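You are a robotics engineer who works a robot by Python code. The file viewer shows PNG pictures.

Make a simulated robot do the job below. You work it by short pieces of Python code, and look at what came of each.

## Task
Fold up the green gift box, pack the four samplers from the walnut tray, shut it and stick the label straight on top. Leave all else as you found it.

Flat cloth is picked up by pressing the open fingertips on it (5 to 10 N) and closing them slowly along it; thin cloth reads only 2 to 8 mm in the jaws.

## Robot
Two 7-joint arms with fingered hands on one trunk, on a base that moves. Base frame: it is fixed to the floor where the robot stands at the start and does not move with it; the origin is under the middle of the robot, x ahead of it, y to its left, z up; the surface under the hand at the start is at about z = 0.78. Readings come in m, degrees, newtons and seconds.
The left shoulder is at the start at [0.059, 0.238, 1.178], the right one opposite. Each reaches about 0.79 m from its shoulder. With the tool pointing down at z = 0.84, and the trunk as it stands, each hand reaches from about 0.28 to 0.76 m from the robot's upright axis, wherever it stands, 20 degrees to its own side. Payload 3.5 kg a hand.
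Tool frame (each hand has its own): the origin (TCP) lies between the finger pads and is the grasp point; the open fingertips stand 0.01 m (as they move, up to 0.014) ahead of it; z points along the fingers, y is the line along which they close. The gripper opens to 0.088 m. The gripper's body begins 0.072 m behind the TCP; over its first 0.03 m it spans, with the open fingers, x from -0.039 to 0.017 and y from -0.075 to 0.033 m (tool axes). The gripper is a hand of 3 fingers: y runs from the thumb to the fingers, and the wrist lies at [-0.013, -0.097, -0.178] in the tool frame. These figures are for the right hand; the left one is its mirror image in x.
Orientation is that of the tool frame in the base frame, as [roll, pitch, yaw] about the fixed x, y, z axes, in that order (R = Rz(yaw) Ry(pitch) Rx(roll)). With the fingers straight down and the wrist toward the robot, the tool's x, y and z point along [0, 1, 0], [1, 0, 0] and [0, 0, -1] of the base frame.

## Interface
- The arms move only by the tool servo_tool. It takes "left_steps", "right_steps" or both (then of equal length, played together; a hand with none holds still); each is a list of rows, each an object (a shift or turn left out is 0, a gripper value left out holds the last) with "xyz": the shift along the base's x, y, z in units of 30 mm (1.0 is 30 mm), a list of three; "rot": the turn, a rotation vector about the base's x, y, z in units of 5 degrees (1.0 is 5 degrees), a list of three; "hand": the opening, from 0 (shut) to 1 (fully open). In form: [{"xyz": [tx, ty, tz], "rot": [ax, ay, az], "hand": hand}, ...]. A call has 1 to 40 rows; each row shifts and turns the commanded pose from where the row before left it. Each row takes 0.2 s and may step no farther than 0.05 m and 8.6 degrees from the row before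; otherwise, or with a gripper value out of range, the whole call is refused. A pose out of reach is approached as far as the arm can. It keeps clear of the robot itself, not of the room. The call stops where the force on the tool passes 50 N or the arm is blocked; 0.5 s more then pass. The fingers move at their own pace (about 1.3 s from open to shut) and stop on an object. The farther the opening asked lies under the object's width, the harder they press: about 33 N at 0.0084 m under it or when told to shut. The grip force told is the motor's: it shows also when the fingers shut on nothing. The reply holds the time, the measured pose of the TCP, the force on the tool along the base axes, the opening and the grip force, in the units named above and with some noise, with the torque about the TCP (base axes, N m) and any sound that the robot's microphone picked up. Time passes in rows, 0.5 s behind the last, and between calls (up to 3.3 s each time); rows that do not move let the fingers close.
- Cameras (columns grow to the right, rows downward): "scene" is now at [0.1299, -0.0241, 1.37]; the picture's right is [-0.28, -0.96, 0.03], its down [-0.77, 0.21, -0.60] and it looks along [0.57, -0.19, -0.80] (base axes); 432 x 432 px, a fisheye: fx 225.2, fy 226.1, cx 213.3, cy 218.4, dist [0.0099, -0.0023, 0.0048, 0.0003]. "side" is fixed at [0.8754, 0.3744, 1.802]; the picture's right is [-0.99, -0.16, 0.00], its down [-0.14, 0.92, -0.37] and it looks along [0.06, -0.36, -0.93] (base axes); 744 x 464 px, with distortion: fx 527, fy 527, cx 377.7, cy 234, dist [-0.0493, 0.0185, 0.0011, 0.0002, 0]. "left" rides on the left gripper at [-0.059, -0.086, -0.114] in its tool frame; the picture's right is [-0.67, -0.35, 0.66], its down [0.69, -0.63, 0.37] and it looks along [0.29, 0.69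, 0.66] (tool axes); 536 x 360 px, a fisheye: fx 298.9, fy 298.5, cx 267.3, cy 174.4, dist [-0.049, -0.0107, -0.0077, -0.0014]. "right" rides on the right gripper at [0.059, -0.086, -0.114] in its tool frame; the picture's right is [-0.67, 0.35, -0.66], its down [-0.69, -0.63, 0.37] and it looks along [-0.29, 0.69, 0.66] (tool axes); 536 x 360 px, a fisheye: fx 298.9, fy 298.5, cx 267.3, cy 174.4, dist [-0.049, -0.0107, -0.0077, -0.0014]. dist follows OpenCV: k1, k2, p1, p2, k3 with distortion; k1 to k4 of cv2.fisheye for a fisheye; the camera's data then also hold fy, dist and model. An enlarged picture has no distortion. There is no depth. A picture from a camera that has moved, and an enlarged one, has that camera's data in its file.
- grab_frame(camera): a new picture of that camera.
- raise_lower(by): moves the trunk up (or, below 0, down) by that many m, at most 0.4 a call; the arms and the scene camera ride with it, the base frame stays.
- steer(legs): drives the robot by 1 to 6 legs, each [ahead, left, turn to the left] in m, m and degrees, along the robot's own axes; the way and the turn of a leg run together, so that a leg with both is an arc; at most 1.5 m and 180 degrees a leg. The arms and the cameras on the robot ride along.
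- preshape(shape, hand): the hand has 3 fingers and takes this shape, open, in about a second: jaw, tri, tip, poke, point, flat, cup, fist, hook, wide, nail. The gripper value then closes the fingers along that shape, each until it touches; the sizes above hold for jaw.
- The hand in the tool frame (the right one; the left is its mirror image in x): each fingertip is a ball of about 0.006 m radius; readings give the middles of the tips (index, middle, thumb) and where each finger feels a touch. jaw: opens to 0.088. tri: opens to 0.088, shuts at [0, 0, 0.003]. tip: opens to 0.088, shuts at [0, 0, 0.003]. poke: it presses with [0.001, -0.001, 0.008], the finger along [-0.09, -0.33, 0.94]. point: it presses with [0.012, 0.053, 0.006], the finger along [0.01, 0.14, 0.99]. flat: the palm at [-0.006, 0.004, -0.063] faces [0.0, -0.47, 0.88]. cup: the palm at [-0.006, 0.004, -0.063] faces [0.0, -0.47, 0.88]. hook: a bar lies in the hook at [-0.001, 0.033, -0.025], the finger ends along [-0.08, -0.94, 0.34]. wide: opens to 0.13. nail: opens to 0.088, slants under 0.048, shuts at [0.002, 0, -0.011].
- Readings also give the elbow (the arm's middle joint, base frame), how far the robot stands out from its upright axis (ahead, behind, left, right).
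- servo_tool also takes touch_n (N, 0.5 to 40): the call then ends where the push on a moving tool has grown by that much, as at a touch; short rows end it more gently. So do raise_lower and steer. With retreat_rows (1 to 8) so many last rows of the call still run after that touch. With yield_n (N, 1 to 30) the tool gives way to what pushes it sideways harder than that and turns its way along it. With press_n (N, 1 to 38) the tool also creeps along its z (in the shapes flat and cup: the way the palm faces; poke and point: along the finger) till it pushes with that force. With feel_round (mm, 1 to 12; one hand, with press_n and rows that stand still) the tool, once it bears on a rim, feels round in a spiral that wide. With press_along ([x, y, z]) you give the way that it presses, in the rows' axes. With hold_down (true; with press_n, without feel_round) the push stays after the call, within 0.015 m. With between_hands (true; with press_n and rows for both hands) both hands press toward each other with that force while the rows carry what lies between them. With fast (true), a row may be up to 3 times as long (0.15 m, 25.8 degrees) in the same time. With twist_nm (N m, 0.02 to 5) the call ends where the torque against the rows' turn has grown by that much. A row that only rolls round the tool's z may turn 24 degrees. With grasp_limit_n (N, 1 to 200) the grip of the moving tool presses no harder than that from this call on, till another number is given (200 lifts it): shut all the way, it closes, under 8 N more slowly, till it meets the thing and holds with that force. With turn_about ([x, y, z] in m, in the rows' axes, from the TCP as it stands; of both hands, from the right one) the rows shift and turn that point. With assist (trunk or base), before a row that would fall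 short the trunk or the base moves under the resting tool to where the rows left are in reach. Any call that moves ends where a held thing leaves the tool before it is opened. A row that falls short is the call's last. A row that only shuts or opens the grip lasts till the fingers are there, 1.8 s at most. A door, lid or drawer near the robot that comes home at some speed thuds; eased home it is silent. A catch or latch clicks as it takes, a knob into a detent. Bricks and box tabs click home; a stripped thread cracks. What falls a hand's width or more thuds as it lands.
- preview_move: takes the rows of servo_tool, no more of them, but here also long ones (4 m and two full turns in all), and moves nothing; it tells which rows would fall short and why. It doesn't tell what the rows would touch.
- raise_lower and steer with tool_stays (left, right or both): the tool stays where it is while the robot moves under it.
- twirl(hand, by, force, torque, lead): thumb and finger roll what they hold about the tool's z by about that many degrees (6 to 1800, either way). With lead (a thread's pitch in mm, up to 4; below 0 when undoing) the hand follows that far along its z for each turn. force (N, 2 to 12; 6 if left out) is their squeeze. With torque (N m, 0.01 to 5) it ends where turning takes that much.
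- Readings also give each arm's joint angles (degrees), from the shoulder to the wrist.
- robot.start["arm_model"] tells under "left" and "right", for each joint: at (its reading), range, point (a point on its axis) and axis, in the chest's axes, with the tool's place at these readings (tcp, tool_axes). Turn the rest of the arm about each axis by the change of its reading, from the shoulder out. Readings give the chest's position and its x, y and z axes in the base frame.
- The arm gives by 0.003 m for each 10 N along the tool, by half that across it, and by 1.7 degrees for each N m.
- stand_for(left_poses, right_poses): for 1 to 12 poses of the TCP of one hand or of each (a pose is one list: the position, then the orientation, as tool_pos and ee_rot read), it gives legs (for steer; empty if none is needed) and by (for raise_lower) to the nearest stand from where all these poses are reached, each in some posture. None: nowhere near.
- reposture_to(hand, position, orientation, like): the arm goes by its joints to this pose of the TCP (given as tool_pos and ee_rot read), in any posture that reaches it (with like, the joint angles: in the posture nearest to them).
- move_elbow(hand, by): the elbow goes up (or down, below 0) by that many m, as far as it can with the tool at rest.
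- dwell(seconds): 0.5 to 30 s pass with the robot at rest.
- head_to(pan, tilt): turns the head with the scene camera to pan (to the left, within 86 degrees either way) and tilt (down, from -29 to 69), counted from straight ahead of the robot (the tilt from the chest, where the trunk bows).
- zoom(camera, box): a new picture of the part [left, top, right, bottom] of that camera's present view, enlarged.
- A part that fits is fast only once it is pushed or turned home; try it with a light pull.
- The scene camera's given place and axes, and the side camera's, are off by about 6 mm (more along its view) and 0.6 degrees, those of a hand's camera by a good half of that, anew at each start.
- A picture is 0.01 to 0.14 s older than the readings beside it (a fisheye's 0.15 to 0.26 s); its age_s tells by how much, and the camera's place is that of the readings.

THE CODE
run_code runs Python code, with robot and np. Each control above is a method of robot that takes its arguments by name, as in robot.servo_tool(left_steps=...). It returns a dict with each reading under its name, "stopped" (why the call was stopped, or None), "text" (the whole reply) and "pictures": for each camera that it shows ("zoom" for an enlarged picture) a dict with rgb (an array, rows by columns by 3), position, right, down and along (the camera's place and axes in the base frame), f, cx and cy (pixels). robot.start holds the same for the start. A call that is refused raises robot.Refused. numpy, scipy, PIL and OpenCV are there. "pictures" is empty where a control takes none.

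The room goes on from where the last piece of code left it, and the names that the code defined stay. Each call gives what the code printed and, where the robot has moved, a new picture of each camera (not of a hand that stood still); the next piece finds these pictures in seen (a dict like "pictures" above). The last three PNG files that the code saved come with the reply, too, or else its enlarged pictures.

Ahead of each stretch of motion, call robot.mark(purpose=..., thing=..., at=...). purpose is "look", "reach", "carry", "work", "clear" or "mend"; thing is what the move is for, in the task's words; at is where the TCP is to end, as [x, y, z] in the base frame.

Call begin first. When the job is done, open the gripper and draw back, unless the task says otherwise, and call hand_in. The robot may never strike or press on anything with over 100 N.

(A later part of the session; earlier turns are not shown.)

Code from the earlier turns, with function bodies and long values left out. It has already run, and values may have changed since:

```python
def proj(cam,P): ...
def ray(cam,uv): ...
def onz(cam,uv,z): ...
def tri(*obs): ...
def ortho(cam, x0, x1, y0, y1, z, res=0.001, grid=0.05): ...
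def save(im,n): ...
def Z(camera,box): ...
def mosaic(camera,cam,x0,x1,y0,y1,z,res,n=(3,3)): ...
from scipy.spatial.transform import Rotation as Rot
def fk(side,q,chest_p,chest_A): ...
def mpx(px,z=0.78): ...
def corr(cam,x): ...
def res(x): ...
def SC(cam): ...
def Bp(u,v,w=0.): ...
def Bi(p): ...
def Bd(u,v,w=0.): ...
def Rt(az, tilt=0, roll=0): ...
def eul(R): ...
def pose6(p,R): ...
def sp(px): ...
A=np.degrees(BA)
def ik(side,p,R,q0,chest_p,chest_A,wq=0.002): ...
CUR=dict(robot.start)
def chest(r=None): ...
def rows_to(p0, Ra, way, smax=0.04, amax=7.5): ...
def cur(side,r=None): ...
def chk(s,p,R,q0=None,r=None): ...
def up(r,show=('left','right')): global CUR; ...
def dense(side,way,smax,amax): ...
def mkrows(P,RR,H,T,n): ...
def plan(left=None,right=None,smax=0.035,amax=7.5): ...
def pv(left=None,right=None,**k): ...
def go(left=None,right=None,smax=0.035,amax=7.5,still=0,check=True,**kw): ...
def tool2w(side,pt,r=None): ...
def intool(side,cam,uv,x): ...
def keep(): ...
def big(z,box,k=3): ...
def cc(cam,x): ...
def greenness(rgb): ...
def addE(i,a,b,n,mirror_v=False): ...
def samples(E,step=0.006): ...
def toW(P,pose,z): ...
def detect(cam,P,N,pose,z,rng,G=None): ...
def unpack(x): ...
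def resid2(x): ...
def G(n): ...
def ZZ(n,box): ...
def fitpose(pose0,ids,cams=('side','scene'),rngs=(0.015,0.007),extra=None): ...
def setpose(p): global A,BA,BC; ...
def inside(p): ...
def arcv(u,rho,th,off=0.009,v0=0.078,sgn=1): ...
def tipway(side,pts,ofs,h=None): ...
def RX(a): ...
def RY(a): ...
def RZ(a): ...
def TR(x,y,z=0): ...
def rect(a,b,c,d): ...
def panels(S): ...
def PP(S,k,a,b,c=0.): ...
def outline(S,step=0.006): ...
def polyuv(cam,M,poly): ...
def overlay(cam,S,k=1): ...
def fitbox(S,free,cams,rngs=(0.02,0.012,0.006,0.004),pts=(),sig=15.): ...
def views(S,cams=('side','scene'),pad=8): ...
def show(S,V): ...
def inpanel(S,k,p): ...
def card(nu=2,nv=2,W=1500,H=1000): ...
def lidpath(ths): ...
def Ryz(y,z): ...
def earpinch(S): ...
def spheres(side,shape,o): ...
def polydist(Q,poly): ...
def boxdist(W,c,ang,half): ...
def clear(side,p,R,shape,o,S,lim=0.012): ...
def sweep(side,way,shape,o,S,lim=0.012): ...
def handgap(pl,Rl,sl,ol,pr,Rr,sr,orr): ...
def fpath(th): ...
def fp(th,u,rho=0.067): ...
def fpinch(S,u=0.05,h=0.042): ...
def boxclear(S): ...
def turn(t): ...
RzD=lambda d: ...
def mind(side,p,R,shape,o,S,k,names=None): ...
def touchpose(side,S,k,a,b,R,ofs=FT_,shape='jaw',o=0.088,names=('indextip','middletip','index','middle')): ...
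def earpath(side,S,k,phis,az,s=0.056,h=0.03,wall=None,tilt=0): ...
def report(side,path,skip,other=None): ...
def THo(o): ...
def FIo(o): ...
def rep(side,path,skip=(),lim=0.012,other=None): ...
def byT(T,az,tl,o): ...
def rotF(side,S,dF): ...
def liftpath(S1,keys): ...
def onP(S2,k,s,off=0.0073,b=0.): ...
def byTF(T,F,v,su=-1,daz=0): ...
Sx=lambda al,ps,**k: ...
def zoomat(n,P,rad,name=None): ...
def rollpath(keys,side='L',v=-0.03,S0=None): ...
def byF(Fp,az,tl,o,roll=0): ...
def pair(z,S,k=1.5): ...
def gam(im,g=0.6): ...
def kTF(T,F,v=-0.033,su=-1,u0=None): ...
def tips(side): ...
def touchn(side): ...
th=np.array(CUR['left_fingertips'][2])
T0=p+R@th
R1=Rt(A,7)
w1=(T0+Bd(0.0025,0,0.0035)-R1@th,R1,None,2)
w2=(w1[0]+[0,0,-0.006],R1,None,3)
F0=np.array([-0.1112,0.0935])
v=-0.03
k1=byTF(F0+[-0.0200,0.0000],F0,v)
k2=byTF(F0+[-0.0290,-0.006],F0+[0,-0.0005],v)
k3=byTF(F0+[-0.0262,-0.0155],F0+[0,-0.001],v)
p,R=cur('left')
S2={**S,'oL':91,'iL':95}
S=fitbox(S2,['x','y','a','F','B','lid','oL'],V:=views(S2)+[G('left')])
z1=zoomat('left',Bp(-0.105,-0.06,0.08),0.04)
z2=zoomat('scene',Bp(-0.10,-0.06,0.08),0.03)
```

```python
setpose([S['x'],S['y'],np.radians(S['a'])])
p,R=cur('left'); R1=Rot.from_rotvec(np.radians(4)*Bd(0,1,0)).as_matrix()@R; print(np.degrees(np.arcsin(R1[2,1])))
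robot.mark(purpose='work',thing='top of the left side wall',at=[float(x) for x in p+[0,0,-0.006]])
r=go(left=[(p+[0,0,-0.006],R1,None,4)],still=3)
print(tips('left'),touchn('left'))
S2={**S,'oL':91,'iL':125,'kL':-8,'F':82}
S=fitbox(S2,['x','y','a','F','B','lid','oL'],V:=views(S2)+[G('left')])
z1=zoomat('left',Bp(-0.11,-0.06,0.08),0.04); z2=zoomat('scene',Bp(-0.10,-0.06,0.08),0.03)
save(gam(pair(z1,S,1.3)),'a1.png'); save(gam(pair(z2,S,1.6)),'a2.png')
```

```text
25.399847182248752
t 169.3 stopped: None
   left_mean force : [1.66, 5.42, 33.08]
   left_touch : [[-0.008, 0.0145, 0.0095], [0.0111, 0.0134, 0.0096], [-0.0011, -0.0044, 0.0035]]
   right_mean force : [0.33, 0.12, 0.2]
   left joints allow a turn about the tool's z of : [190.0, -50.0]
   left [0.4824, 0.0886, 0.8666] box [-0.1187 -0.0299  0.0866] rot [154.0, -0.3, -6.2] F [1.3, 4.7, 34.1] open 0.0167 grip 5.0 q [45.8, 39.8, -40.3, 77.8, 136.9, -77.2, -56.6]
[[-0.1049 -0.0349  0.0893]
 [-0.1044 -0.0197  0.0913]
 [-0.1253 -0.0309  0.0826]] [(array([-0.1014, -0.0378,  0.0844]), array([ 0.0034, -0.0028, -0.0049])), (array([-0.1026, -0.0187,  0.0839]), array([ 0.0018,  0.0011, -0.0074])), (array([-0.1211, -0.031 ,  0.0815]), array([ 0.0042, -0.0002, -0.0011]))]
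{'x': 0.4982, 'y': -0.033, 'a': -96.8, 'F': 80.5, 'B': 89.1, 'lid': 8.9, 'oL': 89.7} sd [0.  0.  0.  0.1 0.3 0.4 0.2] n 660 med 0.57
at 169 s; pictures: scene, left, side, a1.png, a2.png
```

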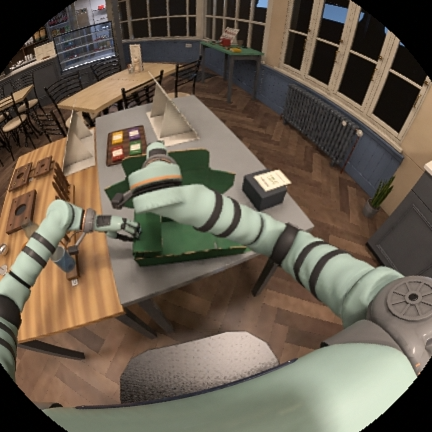

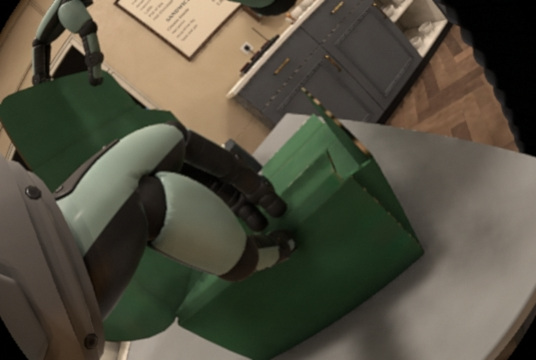

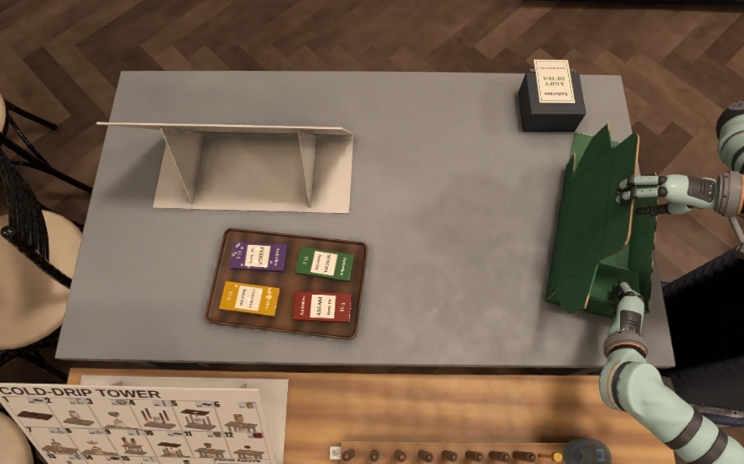

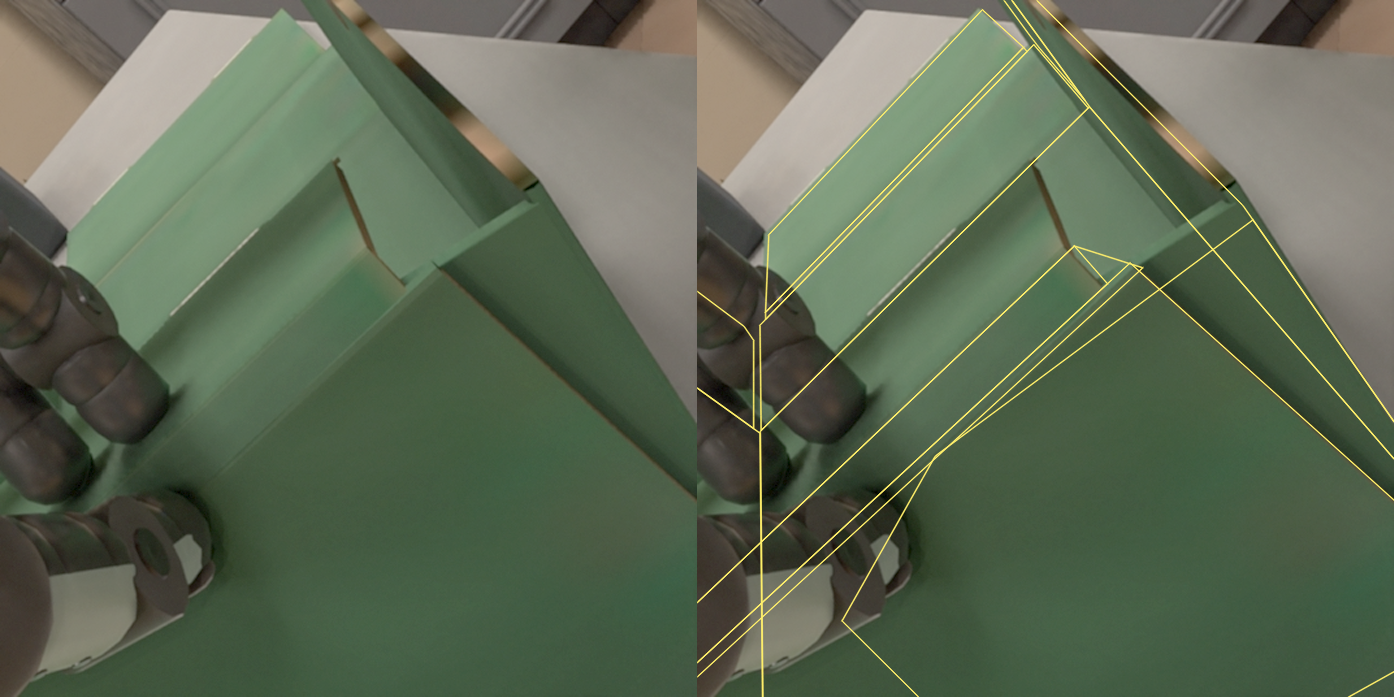

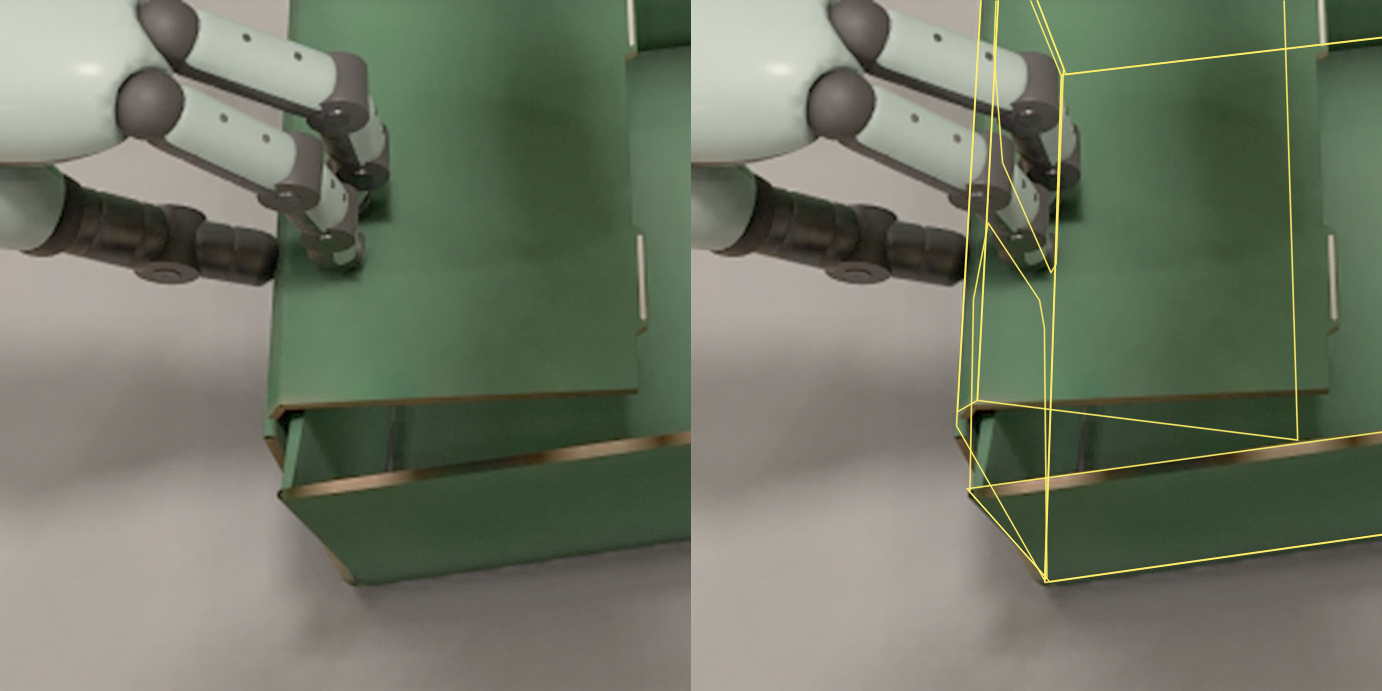

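```python
p,R=cur('left')
robot.mark(purpose='work',thing='top of the left side wall',at=[float(x) for x in p+Bd(0.0015,0,0)])
r=go(left=[(p+Bd(0.0015,0,0),R,None,2)],still=2,press_n=25,press_along=[0,0,-1],hold_down=True)
pr,Rr=cur('right')
robot.mark(purpose='clear',thing='lid of the green gift box',at=[float(x) for x in pr+Bd(0,0.03,0.005)])
r=go(right=[(pr+Bd(0,0.028,0.005),Rr,None,2)])
print(CUR['left_force'])
S2={**S,'iL':108,'kL':-10,'lid':5,'tuck':0}
S=fitbox(S2,['x','y','a','F','B','lid','oL'],V:=views(S2)); show(S,V)
```

```text
t 170.3 stopped: None
   left_mean force : [1.71, 6.5, 25.26]
   left_still pressing with : 25
   left_touch : [[-0.0075, 0.0124, 0.0093], [0.0107, 0.0113, 0.0088], [-0.0002, -0.0064, 0.0036]]
   right_mean force : [-0.13, -0.18, 0.26]
   left joints allow a turn about the tool's z of : [190.0, -50.0]
   left [0.4813, 0.0879, 0.8669] box [-0.1179 -0.031   0.0869] rot [154.3, -0.2, -6.1] F [1.0, 5.9, 25.0] open 0.0164 grip 4.4 q [45.9, 40.0, -40.5, 78.5, 136.3, -76.7, -55.9]
t 171.9 stopped: None
   left_still pressing with : 25
   left_touch : [[-0.008, 0.0125, 0.0085], [0.0112, 0.0122, 0.0089], [0.0003, -0.0062, 0.0042]]
   right joints allow a turn about the tool's z of : [50.0, -320.0]
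   right [0.565, -0.0258, 1.0532] box [-0.0149  0.0656  0.2732] rot [148.1, -0.1, 82.8] F [0.3, -0.3, 0.4] open 0.039 grip 0.0 q [57.2, 14.9, -39.3, 107.6, 27.0, -119.7, 96.4]
[1.2, 7.3, 25.1]
{'x': 0.4978, 'y': -0.0332, 'a': -96.6, 'F': 80.3, 'B': 88.0, 'lid': 9.3, 'oL': 89.7} sd [0.  0.  0.  0.2 0.3 0.4 0.2] n 466 med 0.39
at 172 s; pictures: scene, right, side, v0.png, v1.png
```

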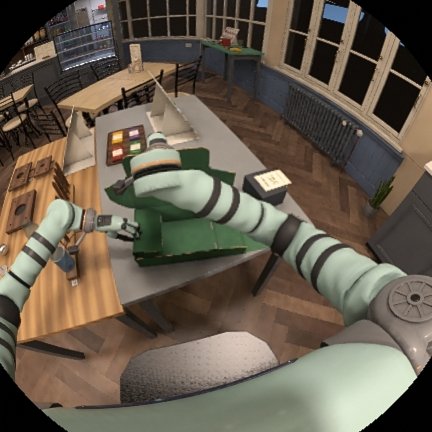

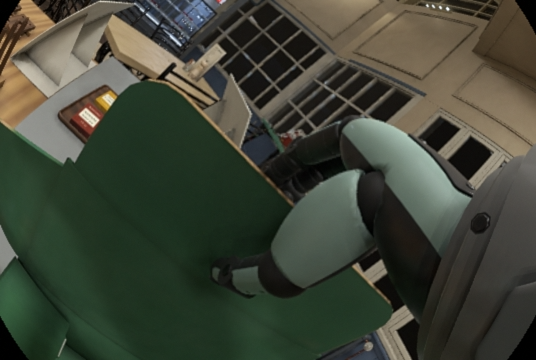

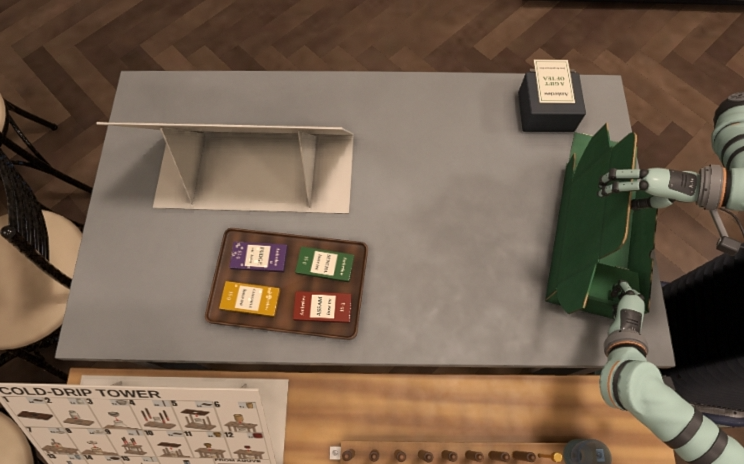

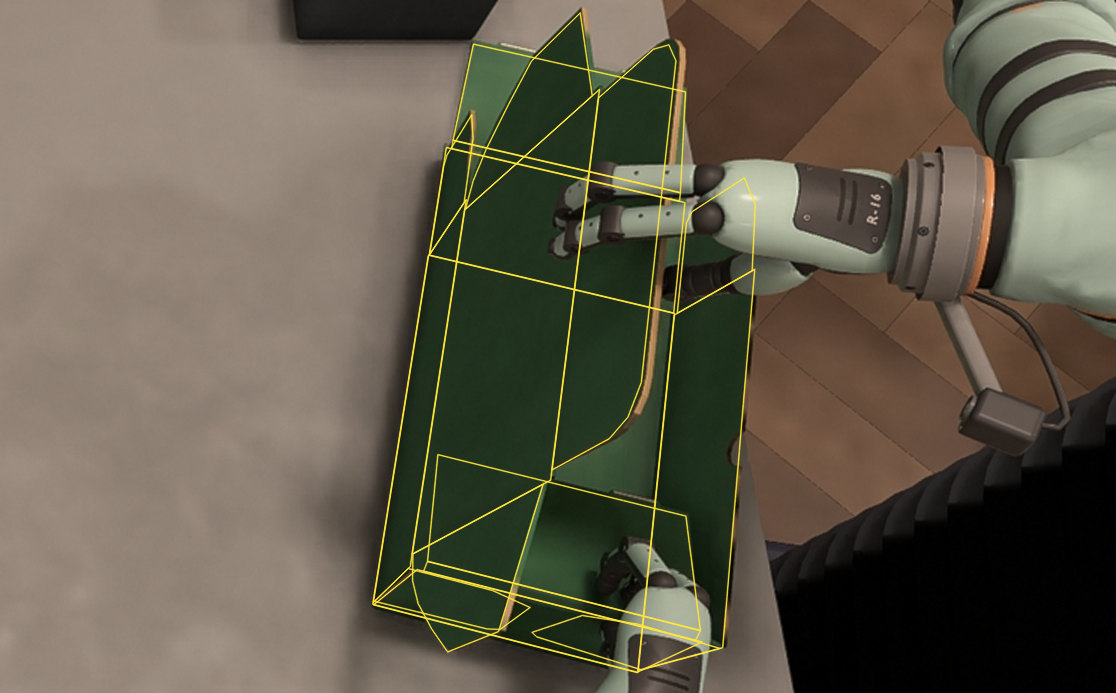

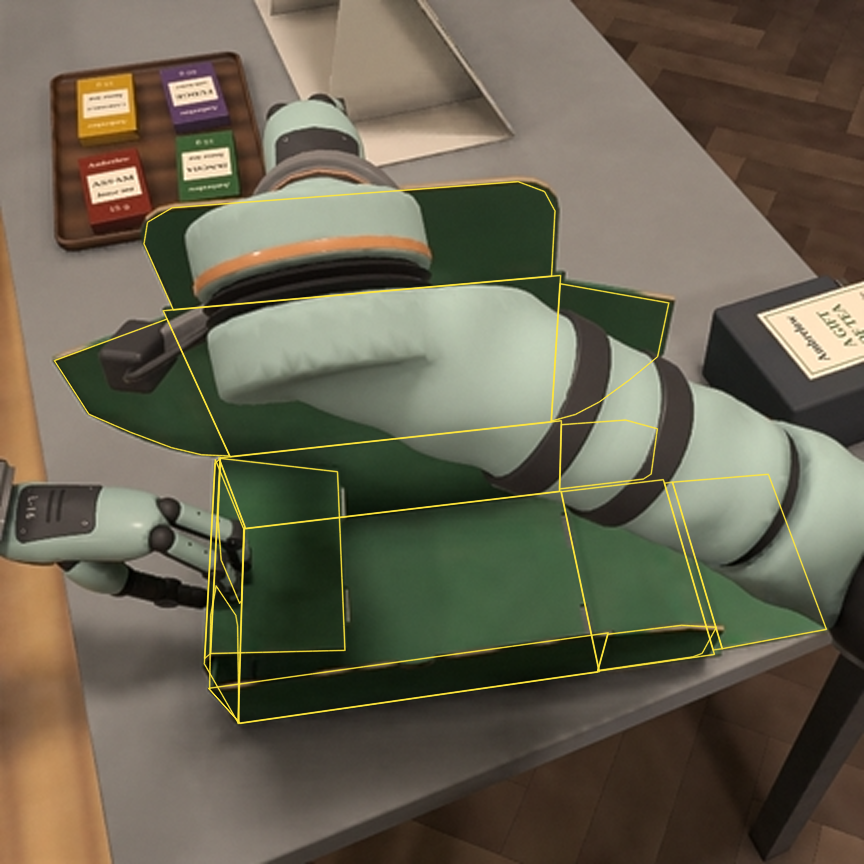

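```python
setpose([S['x'],S['y'],np.radians(S['a'])]); azv=A+90
pr,Rr=cur('right'); pF,RF=fpinch(S,0.055,0.043); print(Bi(pF),RF.round(2))
pF=pF+Bd(0,0.0005,0)
wayR=[(pr+Bd(0.005,-0.005,0.032),Rr,None,1.2),(pr+Bd(0.025,-0.065,0.028),Rt(azv,26),None),(pF-RF[:,2]*0.11+Bd(0,0.01,0),Rt(azv,14),0.4),(pF-RF[:,2]*0.05,RF,0.3),(pF,RF,0.25,2)]
sweep('right',wayR,'jaw',0.03,S)
robot.mark(purpose='reach',thing='front wall of the green gift box',at=[float(x) for x in pF])
r=go(right=wayR,smax=0.04)
print(CUR['left_force'])
S=fitbox(S,['x','y','a','F','B','lid','oL'],V:=views(S)+[G('right')]); show(S,V)
```

```text
[ 0.055      -0.08521255  0.04319079] [[ 0.12  0.98  0.17]
 [ 0.99 -0.11 -0.02]
 [ 0.    0.17 -0.99]]
right {'thumbtip/tuck': (0, np.float64(0.0)), 'indextip/tuck': (4, np.float64(1.5)), 'middletip/tuck': (4, np.float64(1.5))}
t 175.2 stopped: None
   left_still pressing with : 25
   left_touch : [[-0.0078, 0.0128, 0.0088], [0.0114, 0.0122, 0.0093], [-0.0009, -0.0063, 0.0039]]
   right joints allow a turn about the tool's z of : [40.0, -340.0]
   right [0.4076, -0.0757, 0.8237] box [ 0.0527 -0.0847  0.0437] rot [170.3, 0.0, 83.6] F [-0.2, -0.3, 0.5] open 0.0221 grip 0.0 q [25.5, 23.9, -51.9, 120.9, 24.3, -114.8, 104.0]
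[2.7, 6.1, 25.0]
{'x': 0.498, 'y': -0.0346, 'a': -96.6, 'F': 80.0, 'B': 88.7, 'lid': 8.5, 'oL': 88.8} sd [0.  0.  0.  0.2 0.2 0.3 0.2] n 616 med 0.64
at 175 s; pictures: scene, right, side, v0.png, v1.png, v2.png
```

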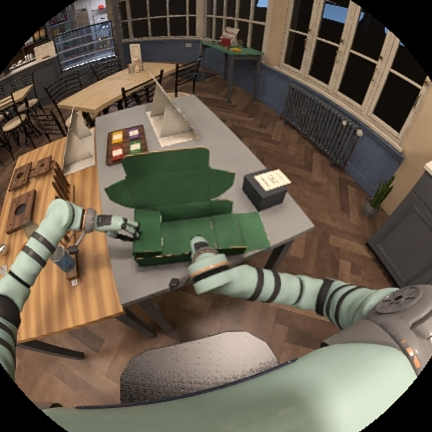

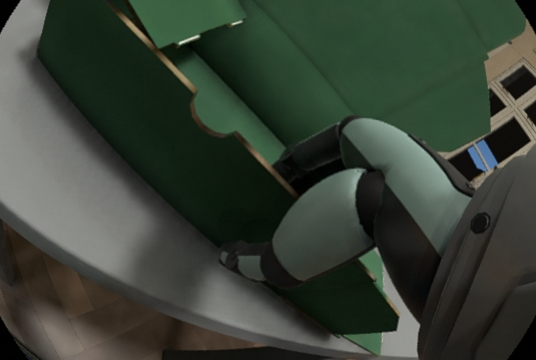

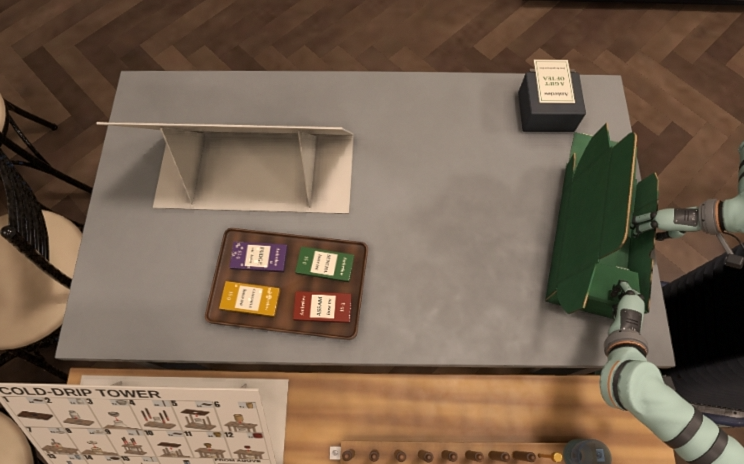

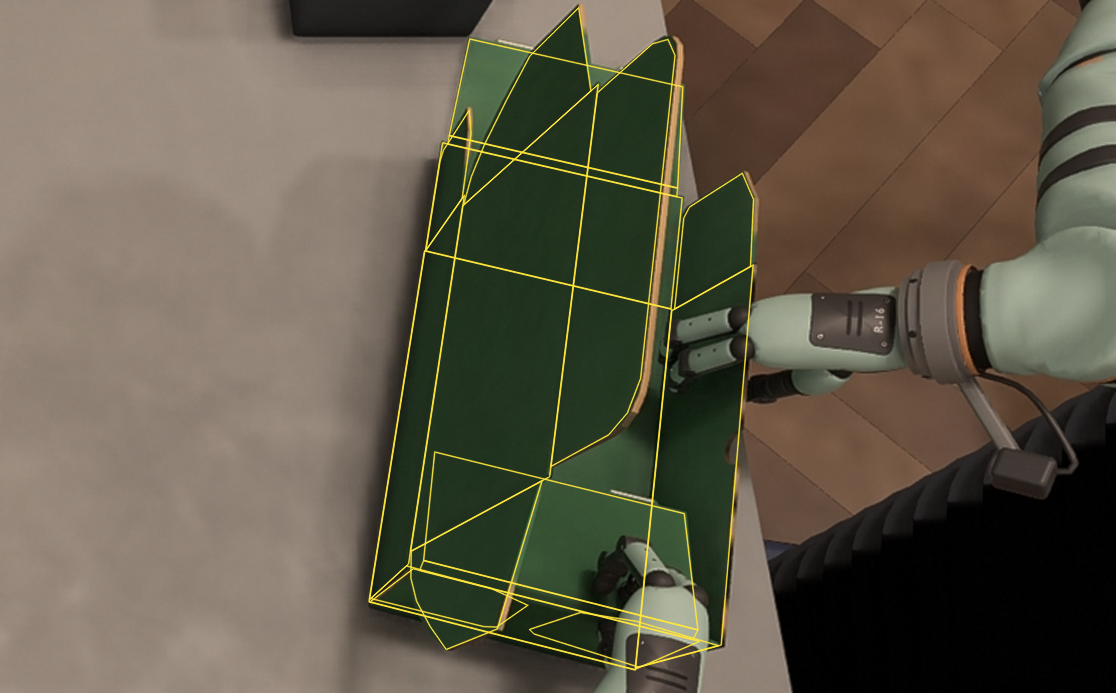

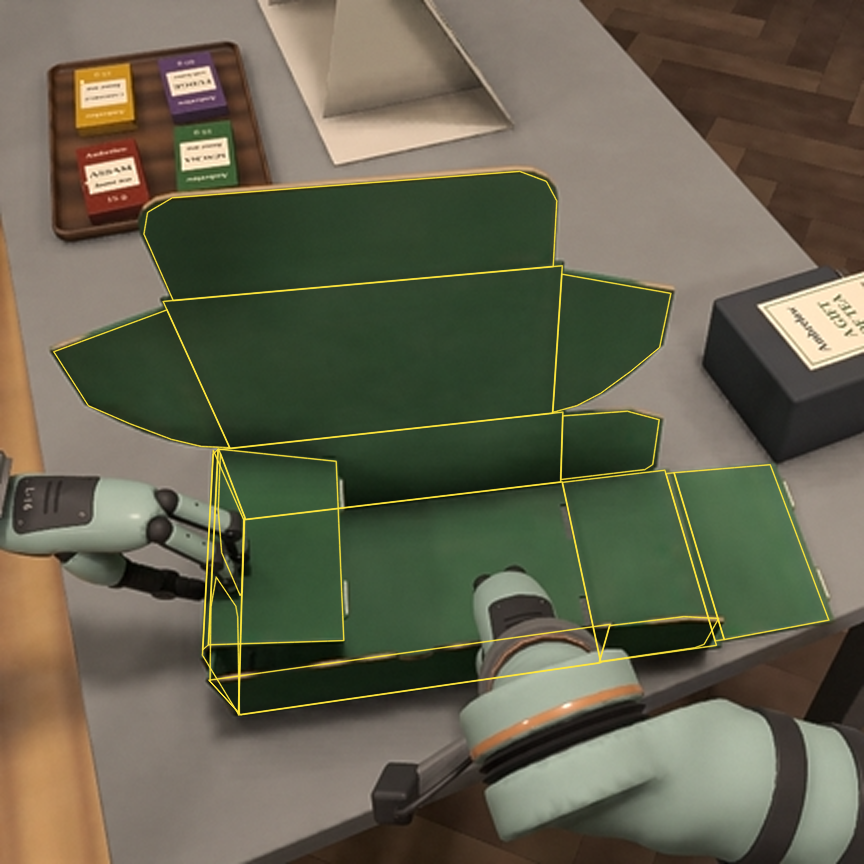

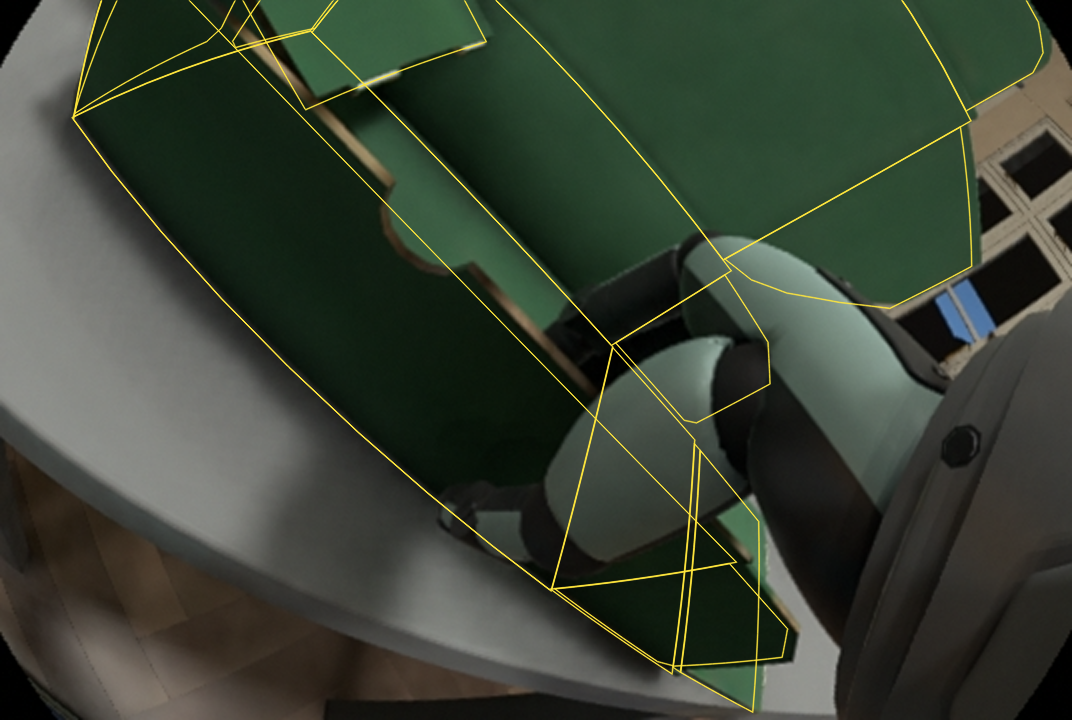

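```python
pr,Rr=cur('right')
robot.mark(purpose='work',thing='front wall of the green gift box',at=[float(x) for x in pr+Bd(0,0.0075,0)])
r=go(right=[(pr+Bd(0,0.0015,0),Rr,0,1)],still=3,grasp_limit_n=25)
print(CUR['left_force'],CUR['left_tool_pos'])
pr,Rr=rotF('right',S,8.5)
r=go(right=[(pr,Rr,None,5)],still=4,press_n=12,hold_down=True)
print(CUR['left_force'],Bi(CUR['left_tool_pos']),CUR['left_opening'],tips('left'),touchn('left'))
S2={**S,'F':87,'iL':135,'kL':0}
S=fitbox(S2,['x','y','a','F','B','lid','oL'],V:=views(S2)+[G('right')]); save(overlay(V[1],S,2),'v1.png')
z1=zoomat('left',Bp(-0.11,-0.06,0.08),0.04); z2=zoomat('scene',Bp(-0.10,-0.06,0.08),0.03)
save(gam(pair(z1,S,1.3)),'a1.png'); save(gam(pair(z2,S,1.6)),'a2.png')
```

```text
t 176.5 stopped: None
   left_mean force : [1.53, 6.62, 24.7]
   left_still pressing with : 25
   left_touch : [[-0.008, 0.013, 0.0086], [0.0109, 0.0119, 0.0086], [0.0002, -0.006, 0.0037]]
   right_mean force : [0.6, -0.13, 0.45]
   right_touch : [[0.0054, 0.002, 0.0037], [-0.0091, 0.0013, 0.0029], [-0.0007, -0.0008, 0.0028]]
   right joints allow a turn about the tool's z of : [40.0, -340.0]
   right [0.4084, -0.0761, 0.8247] box [ 0.053  -0.0839  0.0447] rot [170.3, -0.1, 83.6] F [0.9, 0.2, 1.7] open 0.0 grip 16.5 q [25.6, 23.9, -51.7, 120.9, 24.5, -114.8, 103.9]
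[2.3, 6.1, 24.2] [0.4812, 0.0877, 0.8669]
t 178.6 stopped: None
   left_mean force : [5.62, 4.41, 24.08]
   left_still pressing with : 25
   left_touch : [[-0.0087, 0.0129, 0.0086], [0.0117, 0.0123, 0.009], [0.0005, -0.006, 0.0036]]
   right_mean force : [-7.86, 1.45, 11.24]
   right_still pressing with : 12
   right_touch : [[0.0041, -0.0012, 0.0024], [-0.0089, -0.0005, 0.0035], [0.0002, -0.0036, 0.0022]]
   right joints allow a turn about the tool's z of : [40.0, -320.0]
   right [0.4126, -0.0772, 0.8219] box [ 0.0536 -0.0796  0.0419] rot [178.8, -0.2, 83.7] F [-8.5, 0.7, 11.1] open 0.0 grip 25.0 q [26.4, 21.0, -45.0, 117.9, 36.1, -118.5, 100.2]
[5.5, 4.6, 24.7] [-0.11794824 -0.03046297  0.0862    ] 0.0161 [[-0.1058 -0.0355  0.0894]
 [-0.1043 -0.0203  0.0909]
 [-0.1257 -0.0306  0.0822]] [(array([-0.1025, -0.039 ,  0.084 ]), array([ 0.0033, -0.0035, -0.0054])), (array([-0.1031, -0.0186,  0.0835]), array([ 0.0012,  0.0017, -0.0074])), (array([-0.1218, -0.03  ,  0.0804]), array([ 0.0039,  0.0007, -0.0018]))]
{'x': 0.4981, 'y': -0.0349, 'a': -96.6, 'F': 80.1, 'B': 89.0, 'lid': 8.2, 'oL': 88.6} sd [0.  0.  0.  0.2 0.2 0.3 0.2] n 606 med 0.6
at 179 s; pictures: scene, right, side, v1.png, a1.png, a2.png
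```

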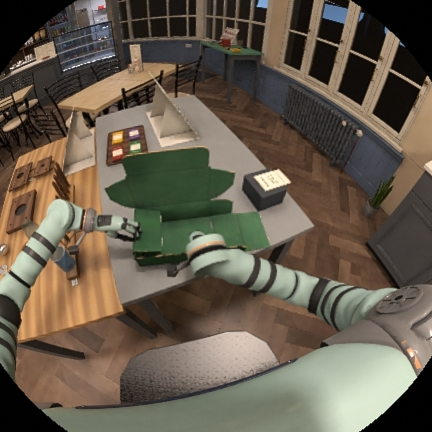

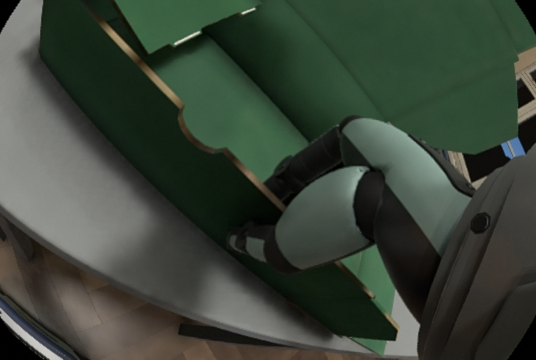

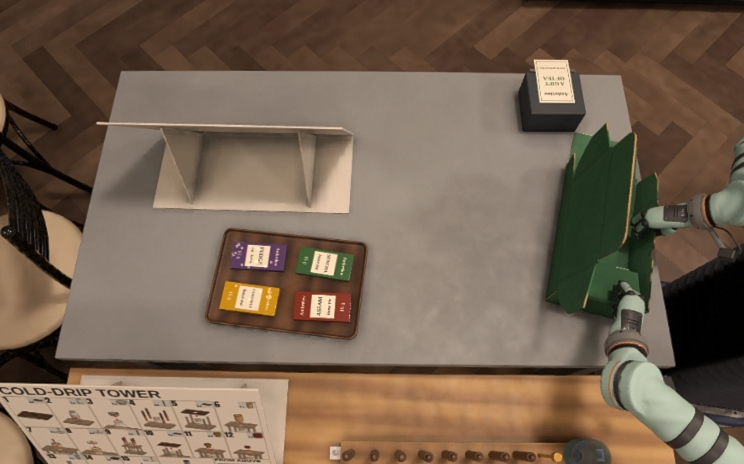

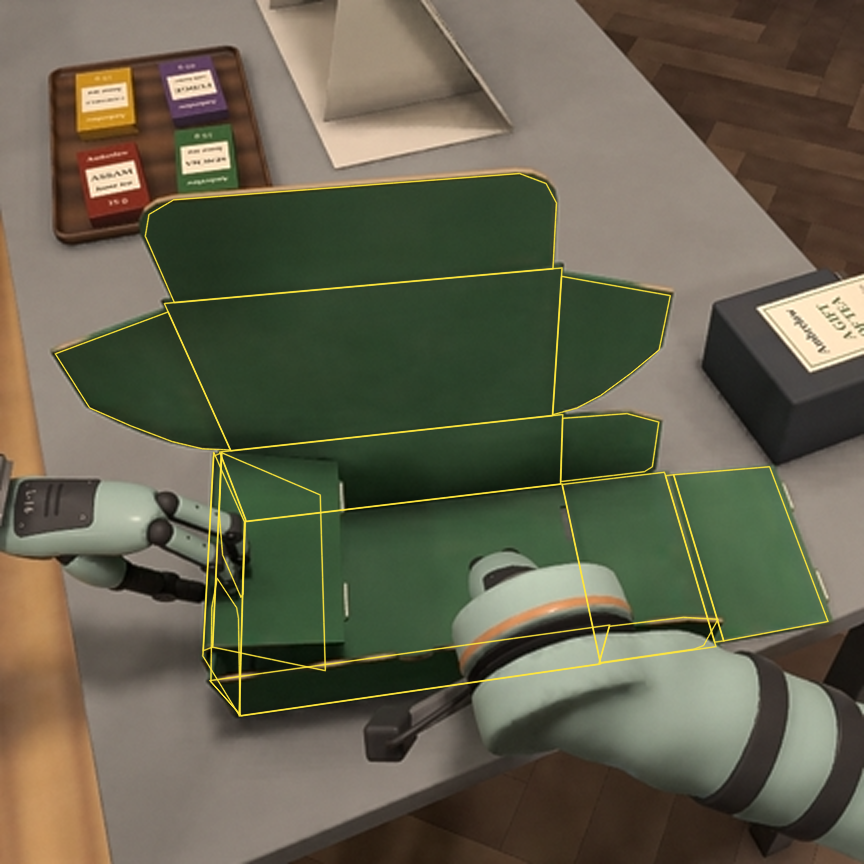

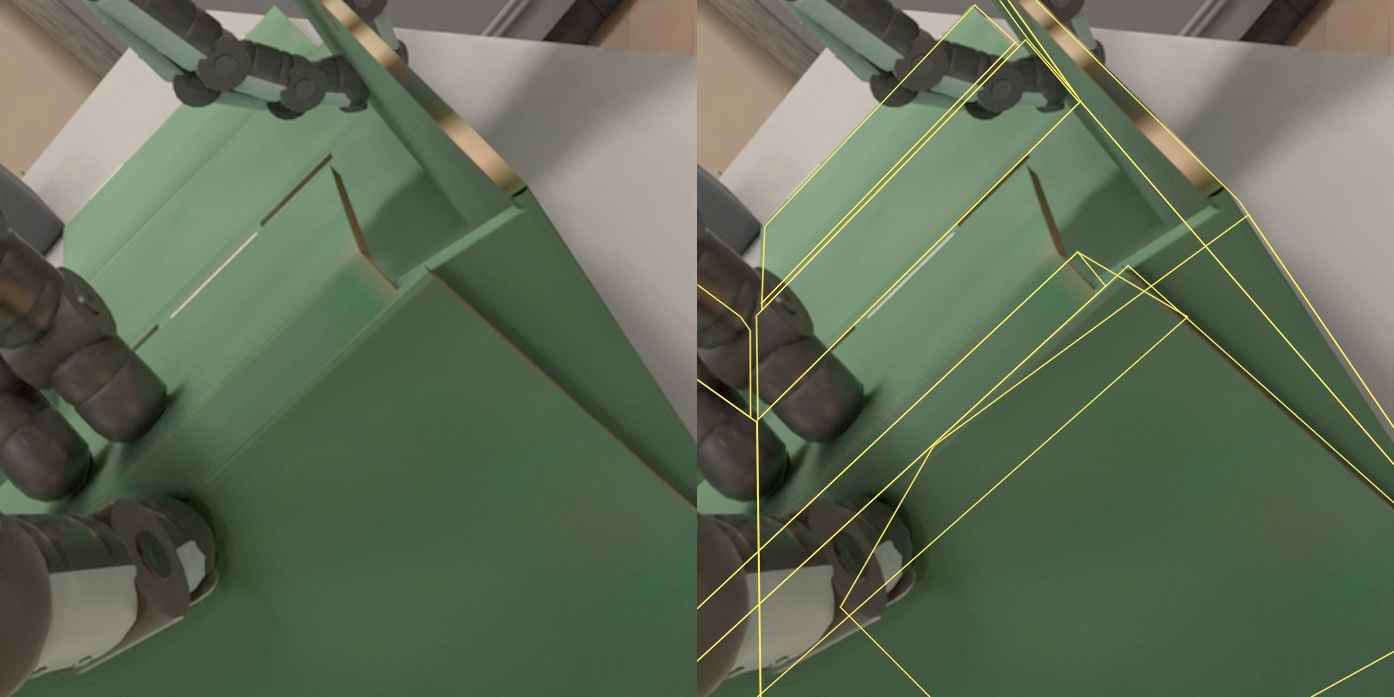

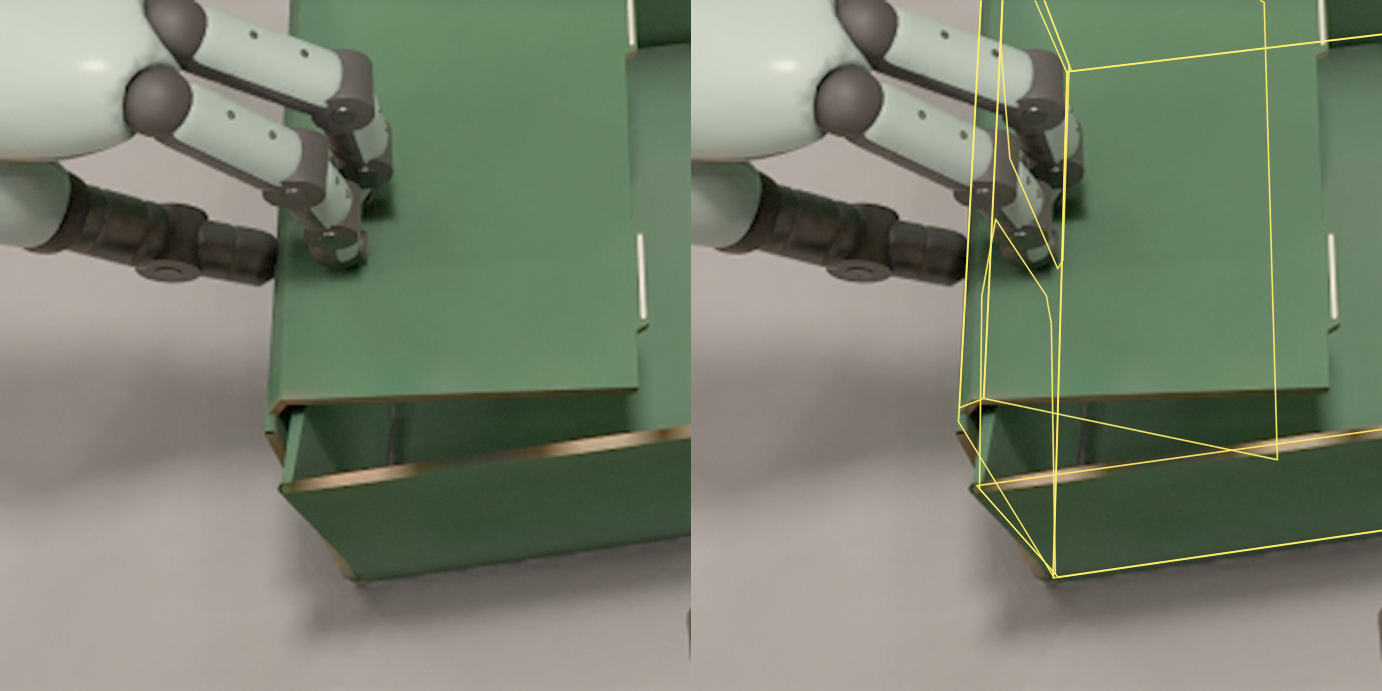

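```python
p,R=cur('left')
robot.mark(purpose='work',thing='top of the left side wall',at=[float(x) for x in p+Bd(0.001,0,0)])
r=go(left=[(p+Bd(0.001,0,0),R,None,2)],still=4,press_n=7,press_along=[0,0,-1],hold_down=True)
print(CUR['right_force'],Bi(CUR['right_tool_pos']),tips('left'),touchn('left'))
S2={**S,'F':82,'iL':108,'kL':-10}
S=fitbox(S2,['x','y','a','F','B','lid','oL'],V:=views(S2)+[G('right')]); save(overlay(V[1],S,2),'v1.png')
z1=zoomat('left',Bp(-0.11,-0.06,0.08),0.04); z2=zoomat('scene',Bp(-0.10,-0.06,0.08),0.03)
save(gam(pair(z1,S,1.3)),'a1.png'); save(gam(pair(z2,S,1.6)),'a2.png')
```

```text
t 180.0 stopped: None
   left_mean force : [1.44, 4.76, 6.84]
   left_still pressing with : 7
   left_touch : [[-0.0049, 0.0091, 0.0059], [0.0124, 0.0114, 0.0084], [0.0009, -0.007, 0.0037]]
   right_mean force : [-4.35, -0.81, 12.12]
   right_still pressing with : 12
   right_touch : [[0.006, 0.0009, 0.0028], [-0.0088, 0.0012, 0.0027], [0.0001, -0.0031, 0.0024]]
   left joints allow a turn about the tool's z of : [190.0, -50.0]
   left [0.4814, 0.0858, 0.8645] box [-0.1163 -0.0301  0.0845] rot [155.2, -0.2, -6.2] F [0.8, 4.0, 6.4] open 0.0156 grip 4.5 q [46.1, 39.9, -40.9, 78.9, 135.3, -76.4, -55.2]
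[-4.5, -0.8, 12.9] [ 0.05430381 -0.07716853  0.0413    ] [[-0.1044 -0.0353  0.0868]
 [-0.1044 -0.0217  0.0883]
 [-0.1244 -0.0301  0.0787]] [(array([-0.1055, -0.0349,  0.0829]), array([-0.0011,  0.0004, -0.0039])), (array([-0.1025, -0.0176,  0.0817]), array([ 0.0019,  0.0041, -0.0066])), (array([-0.1211, -0.0292,  0.0782]), array([ 0.0033,  0.0009, -0.0005]))]
{'x': 0.498, 'y': -0.0346, 'a': -96.6, 'F': 87.0, 'B': 88.8, 'lid': 8.3, 'oL': 88.7} sd [0.  0.  0.  0.2 0.2 0.3 0.2] n 624 med 0.58
at 180 s; pictures: scene, right, side, v1.png, a1.png, a2.png
```

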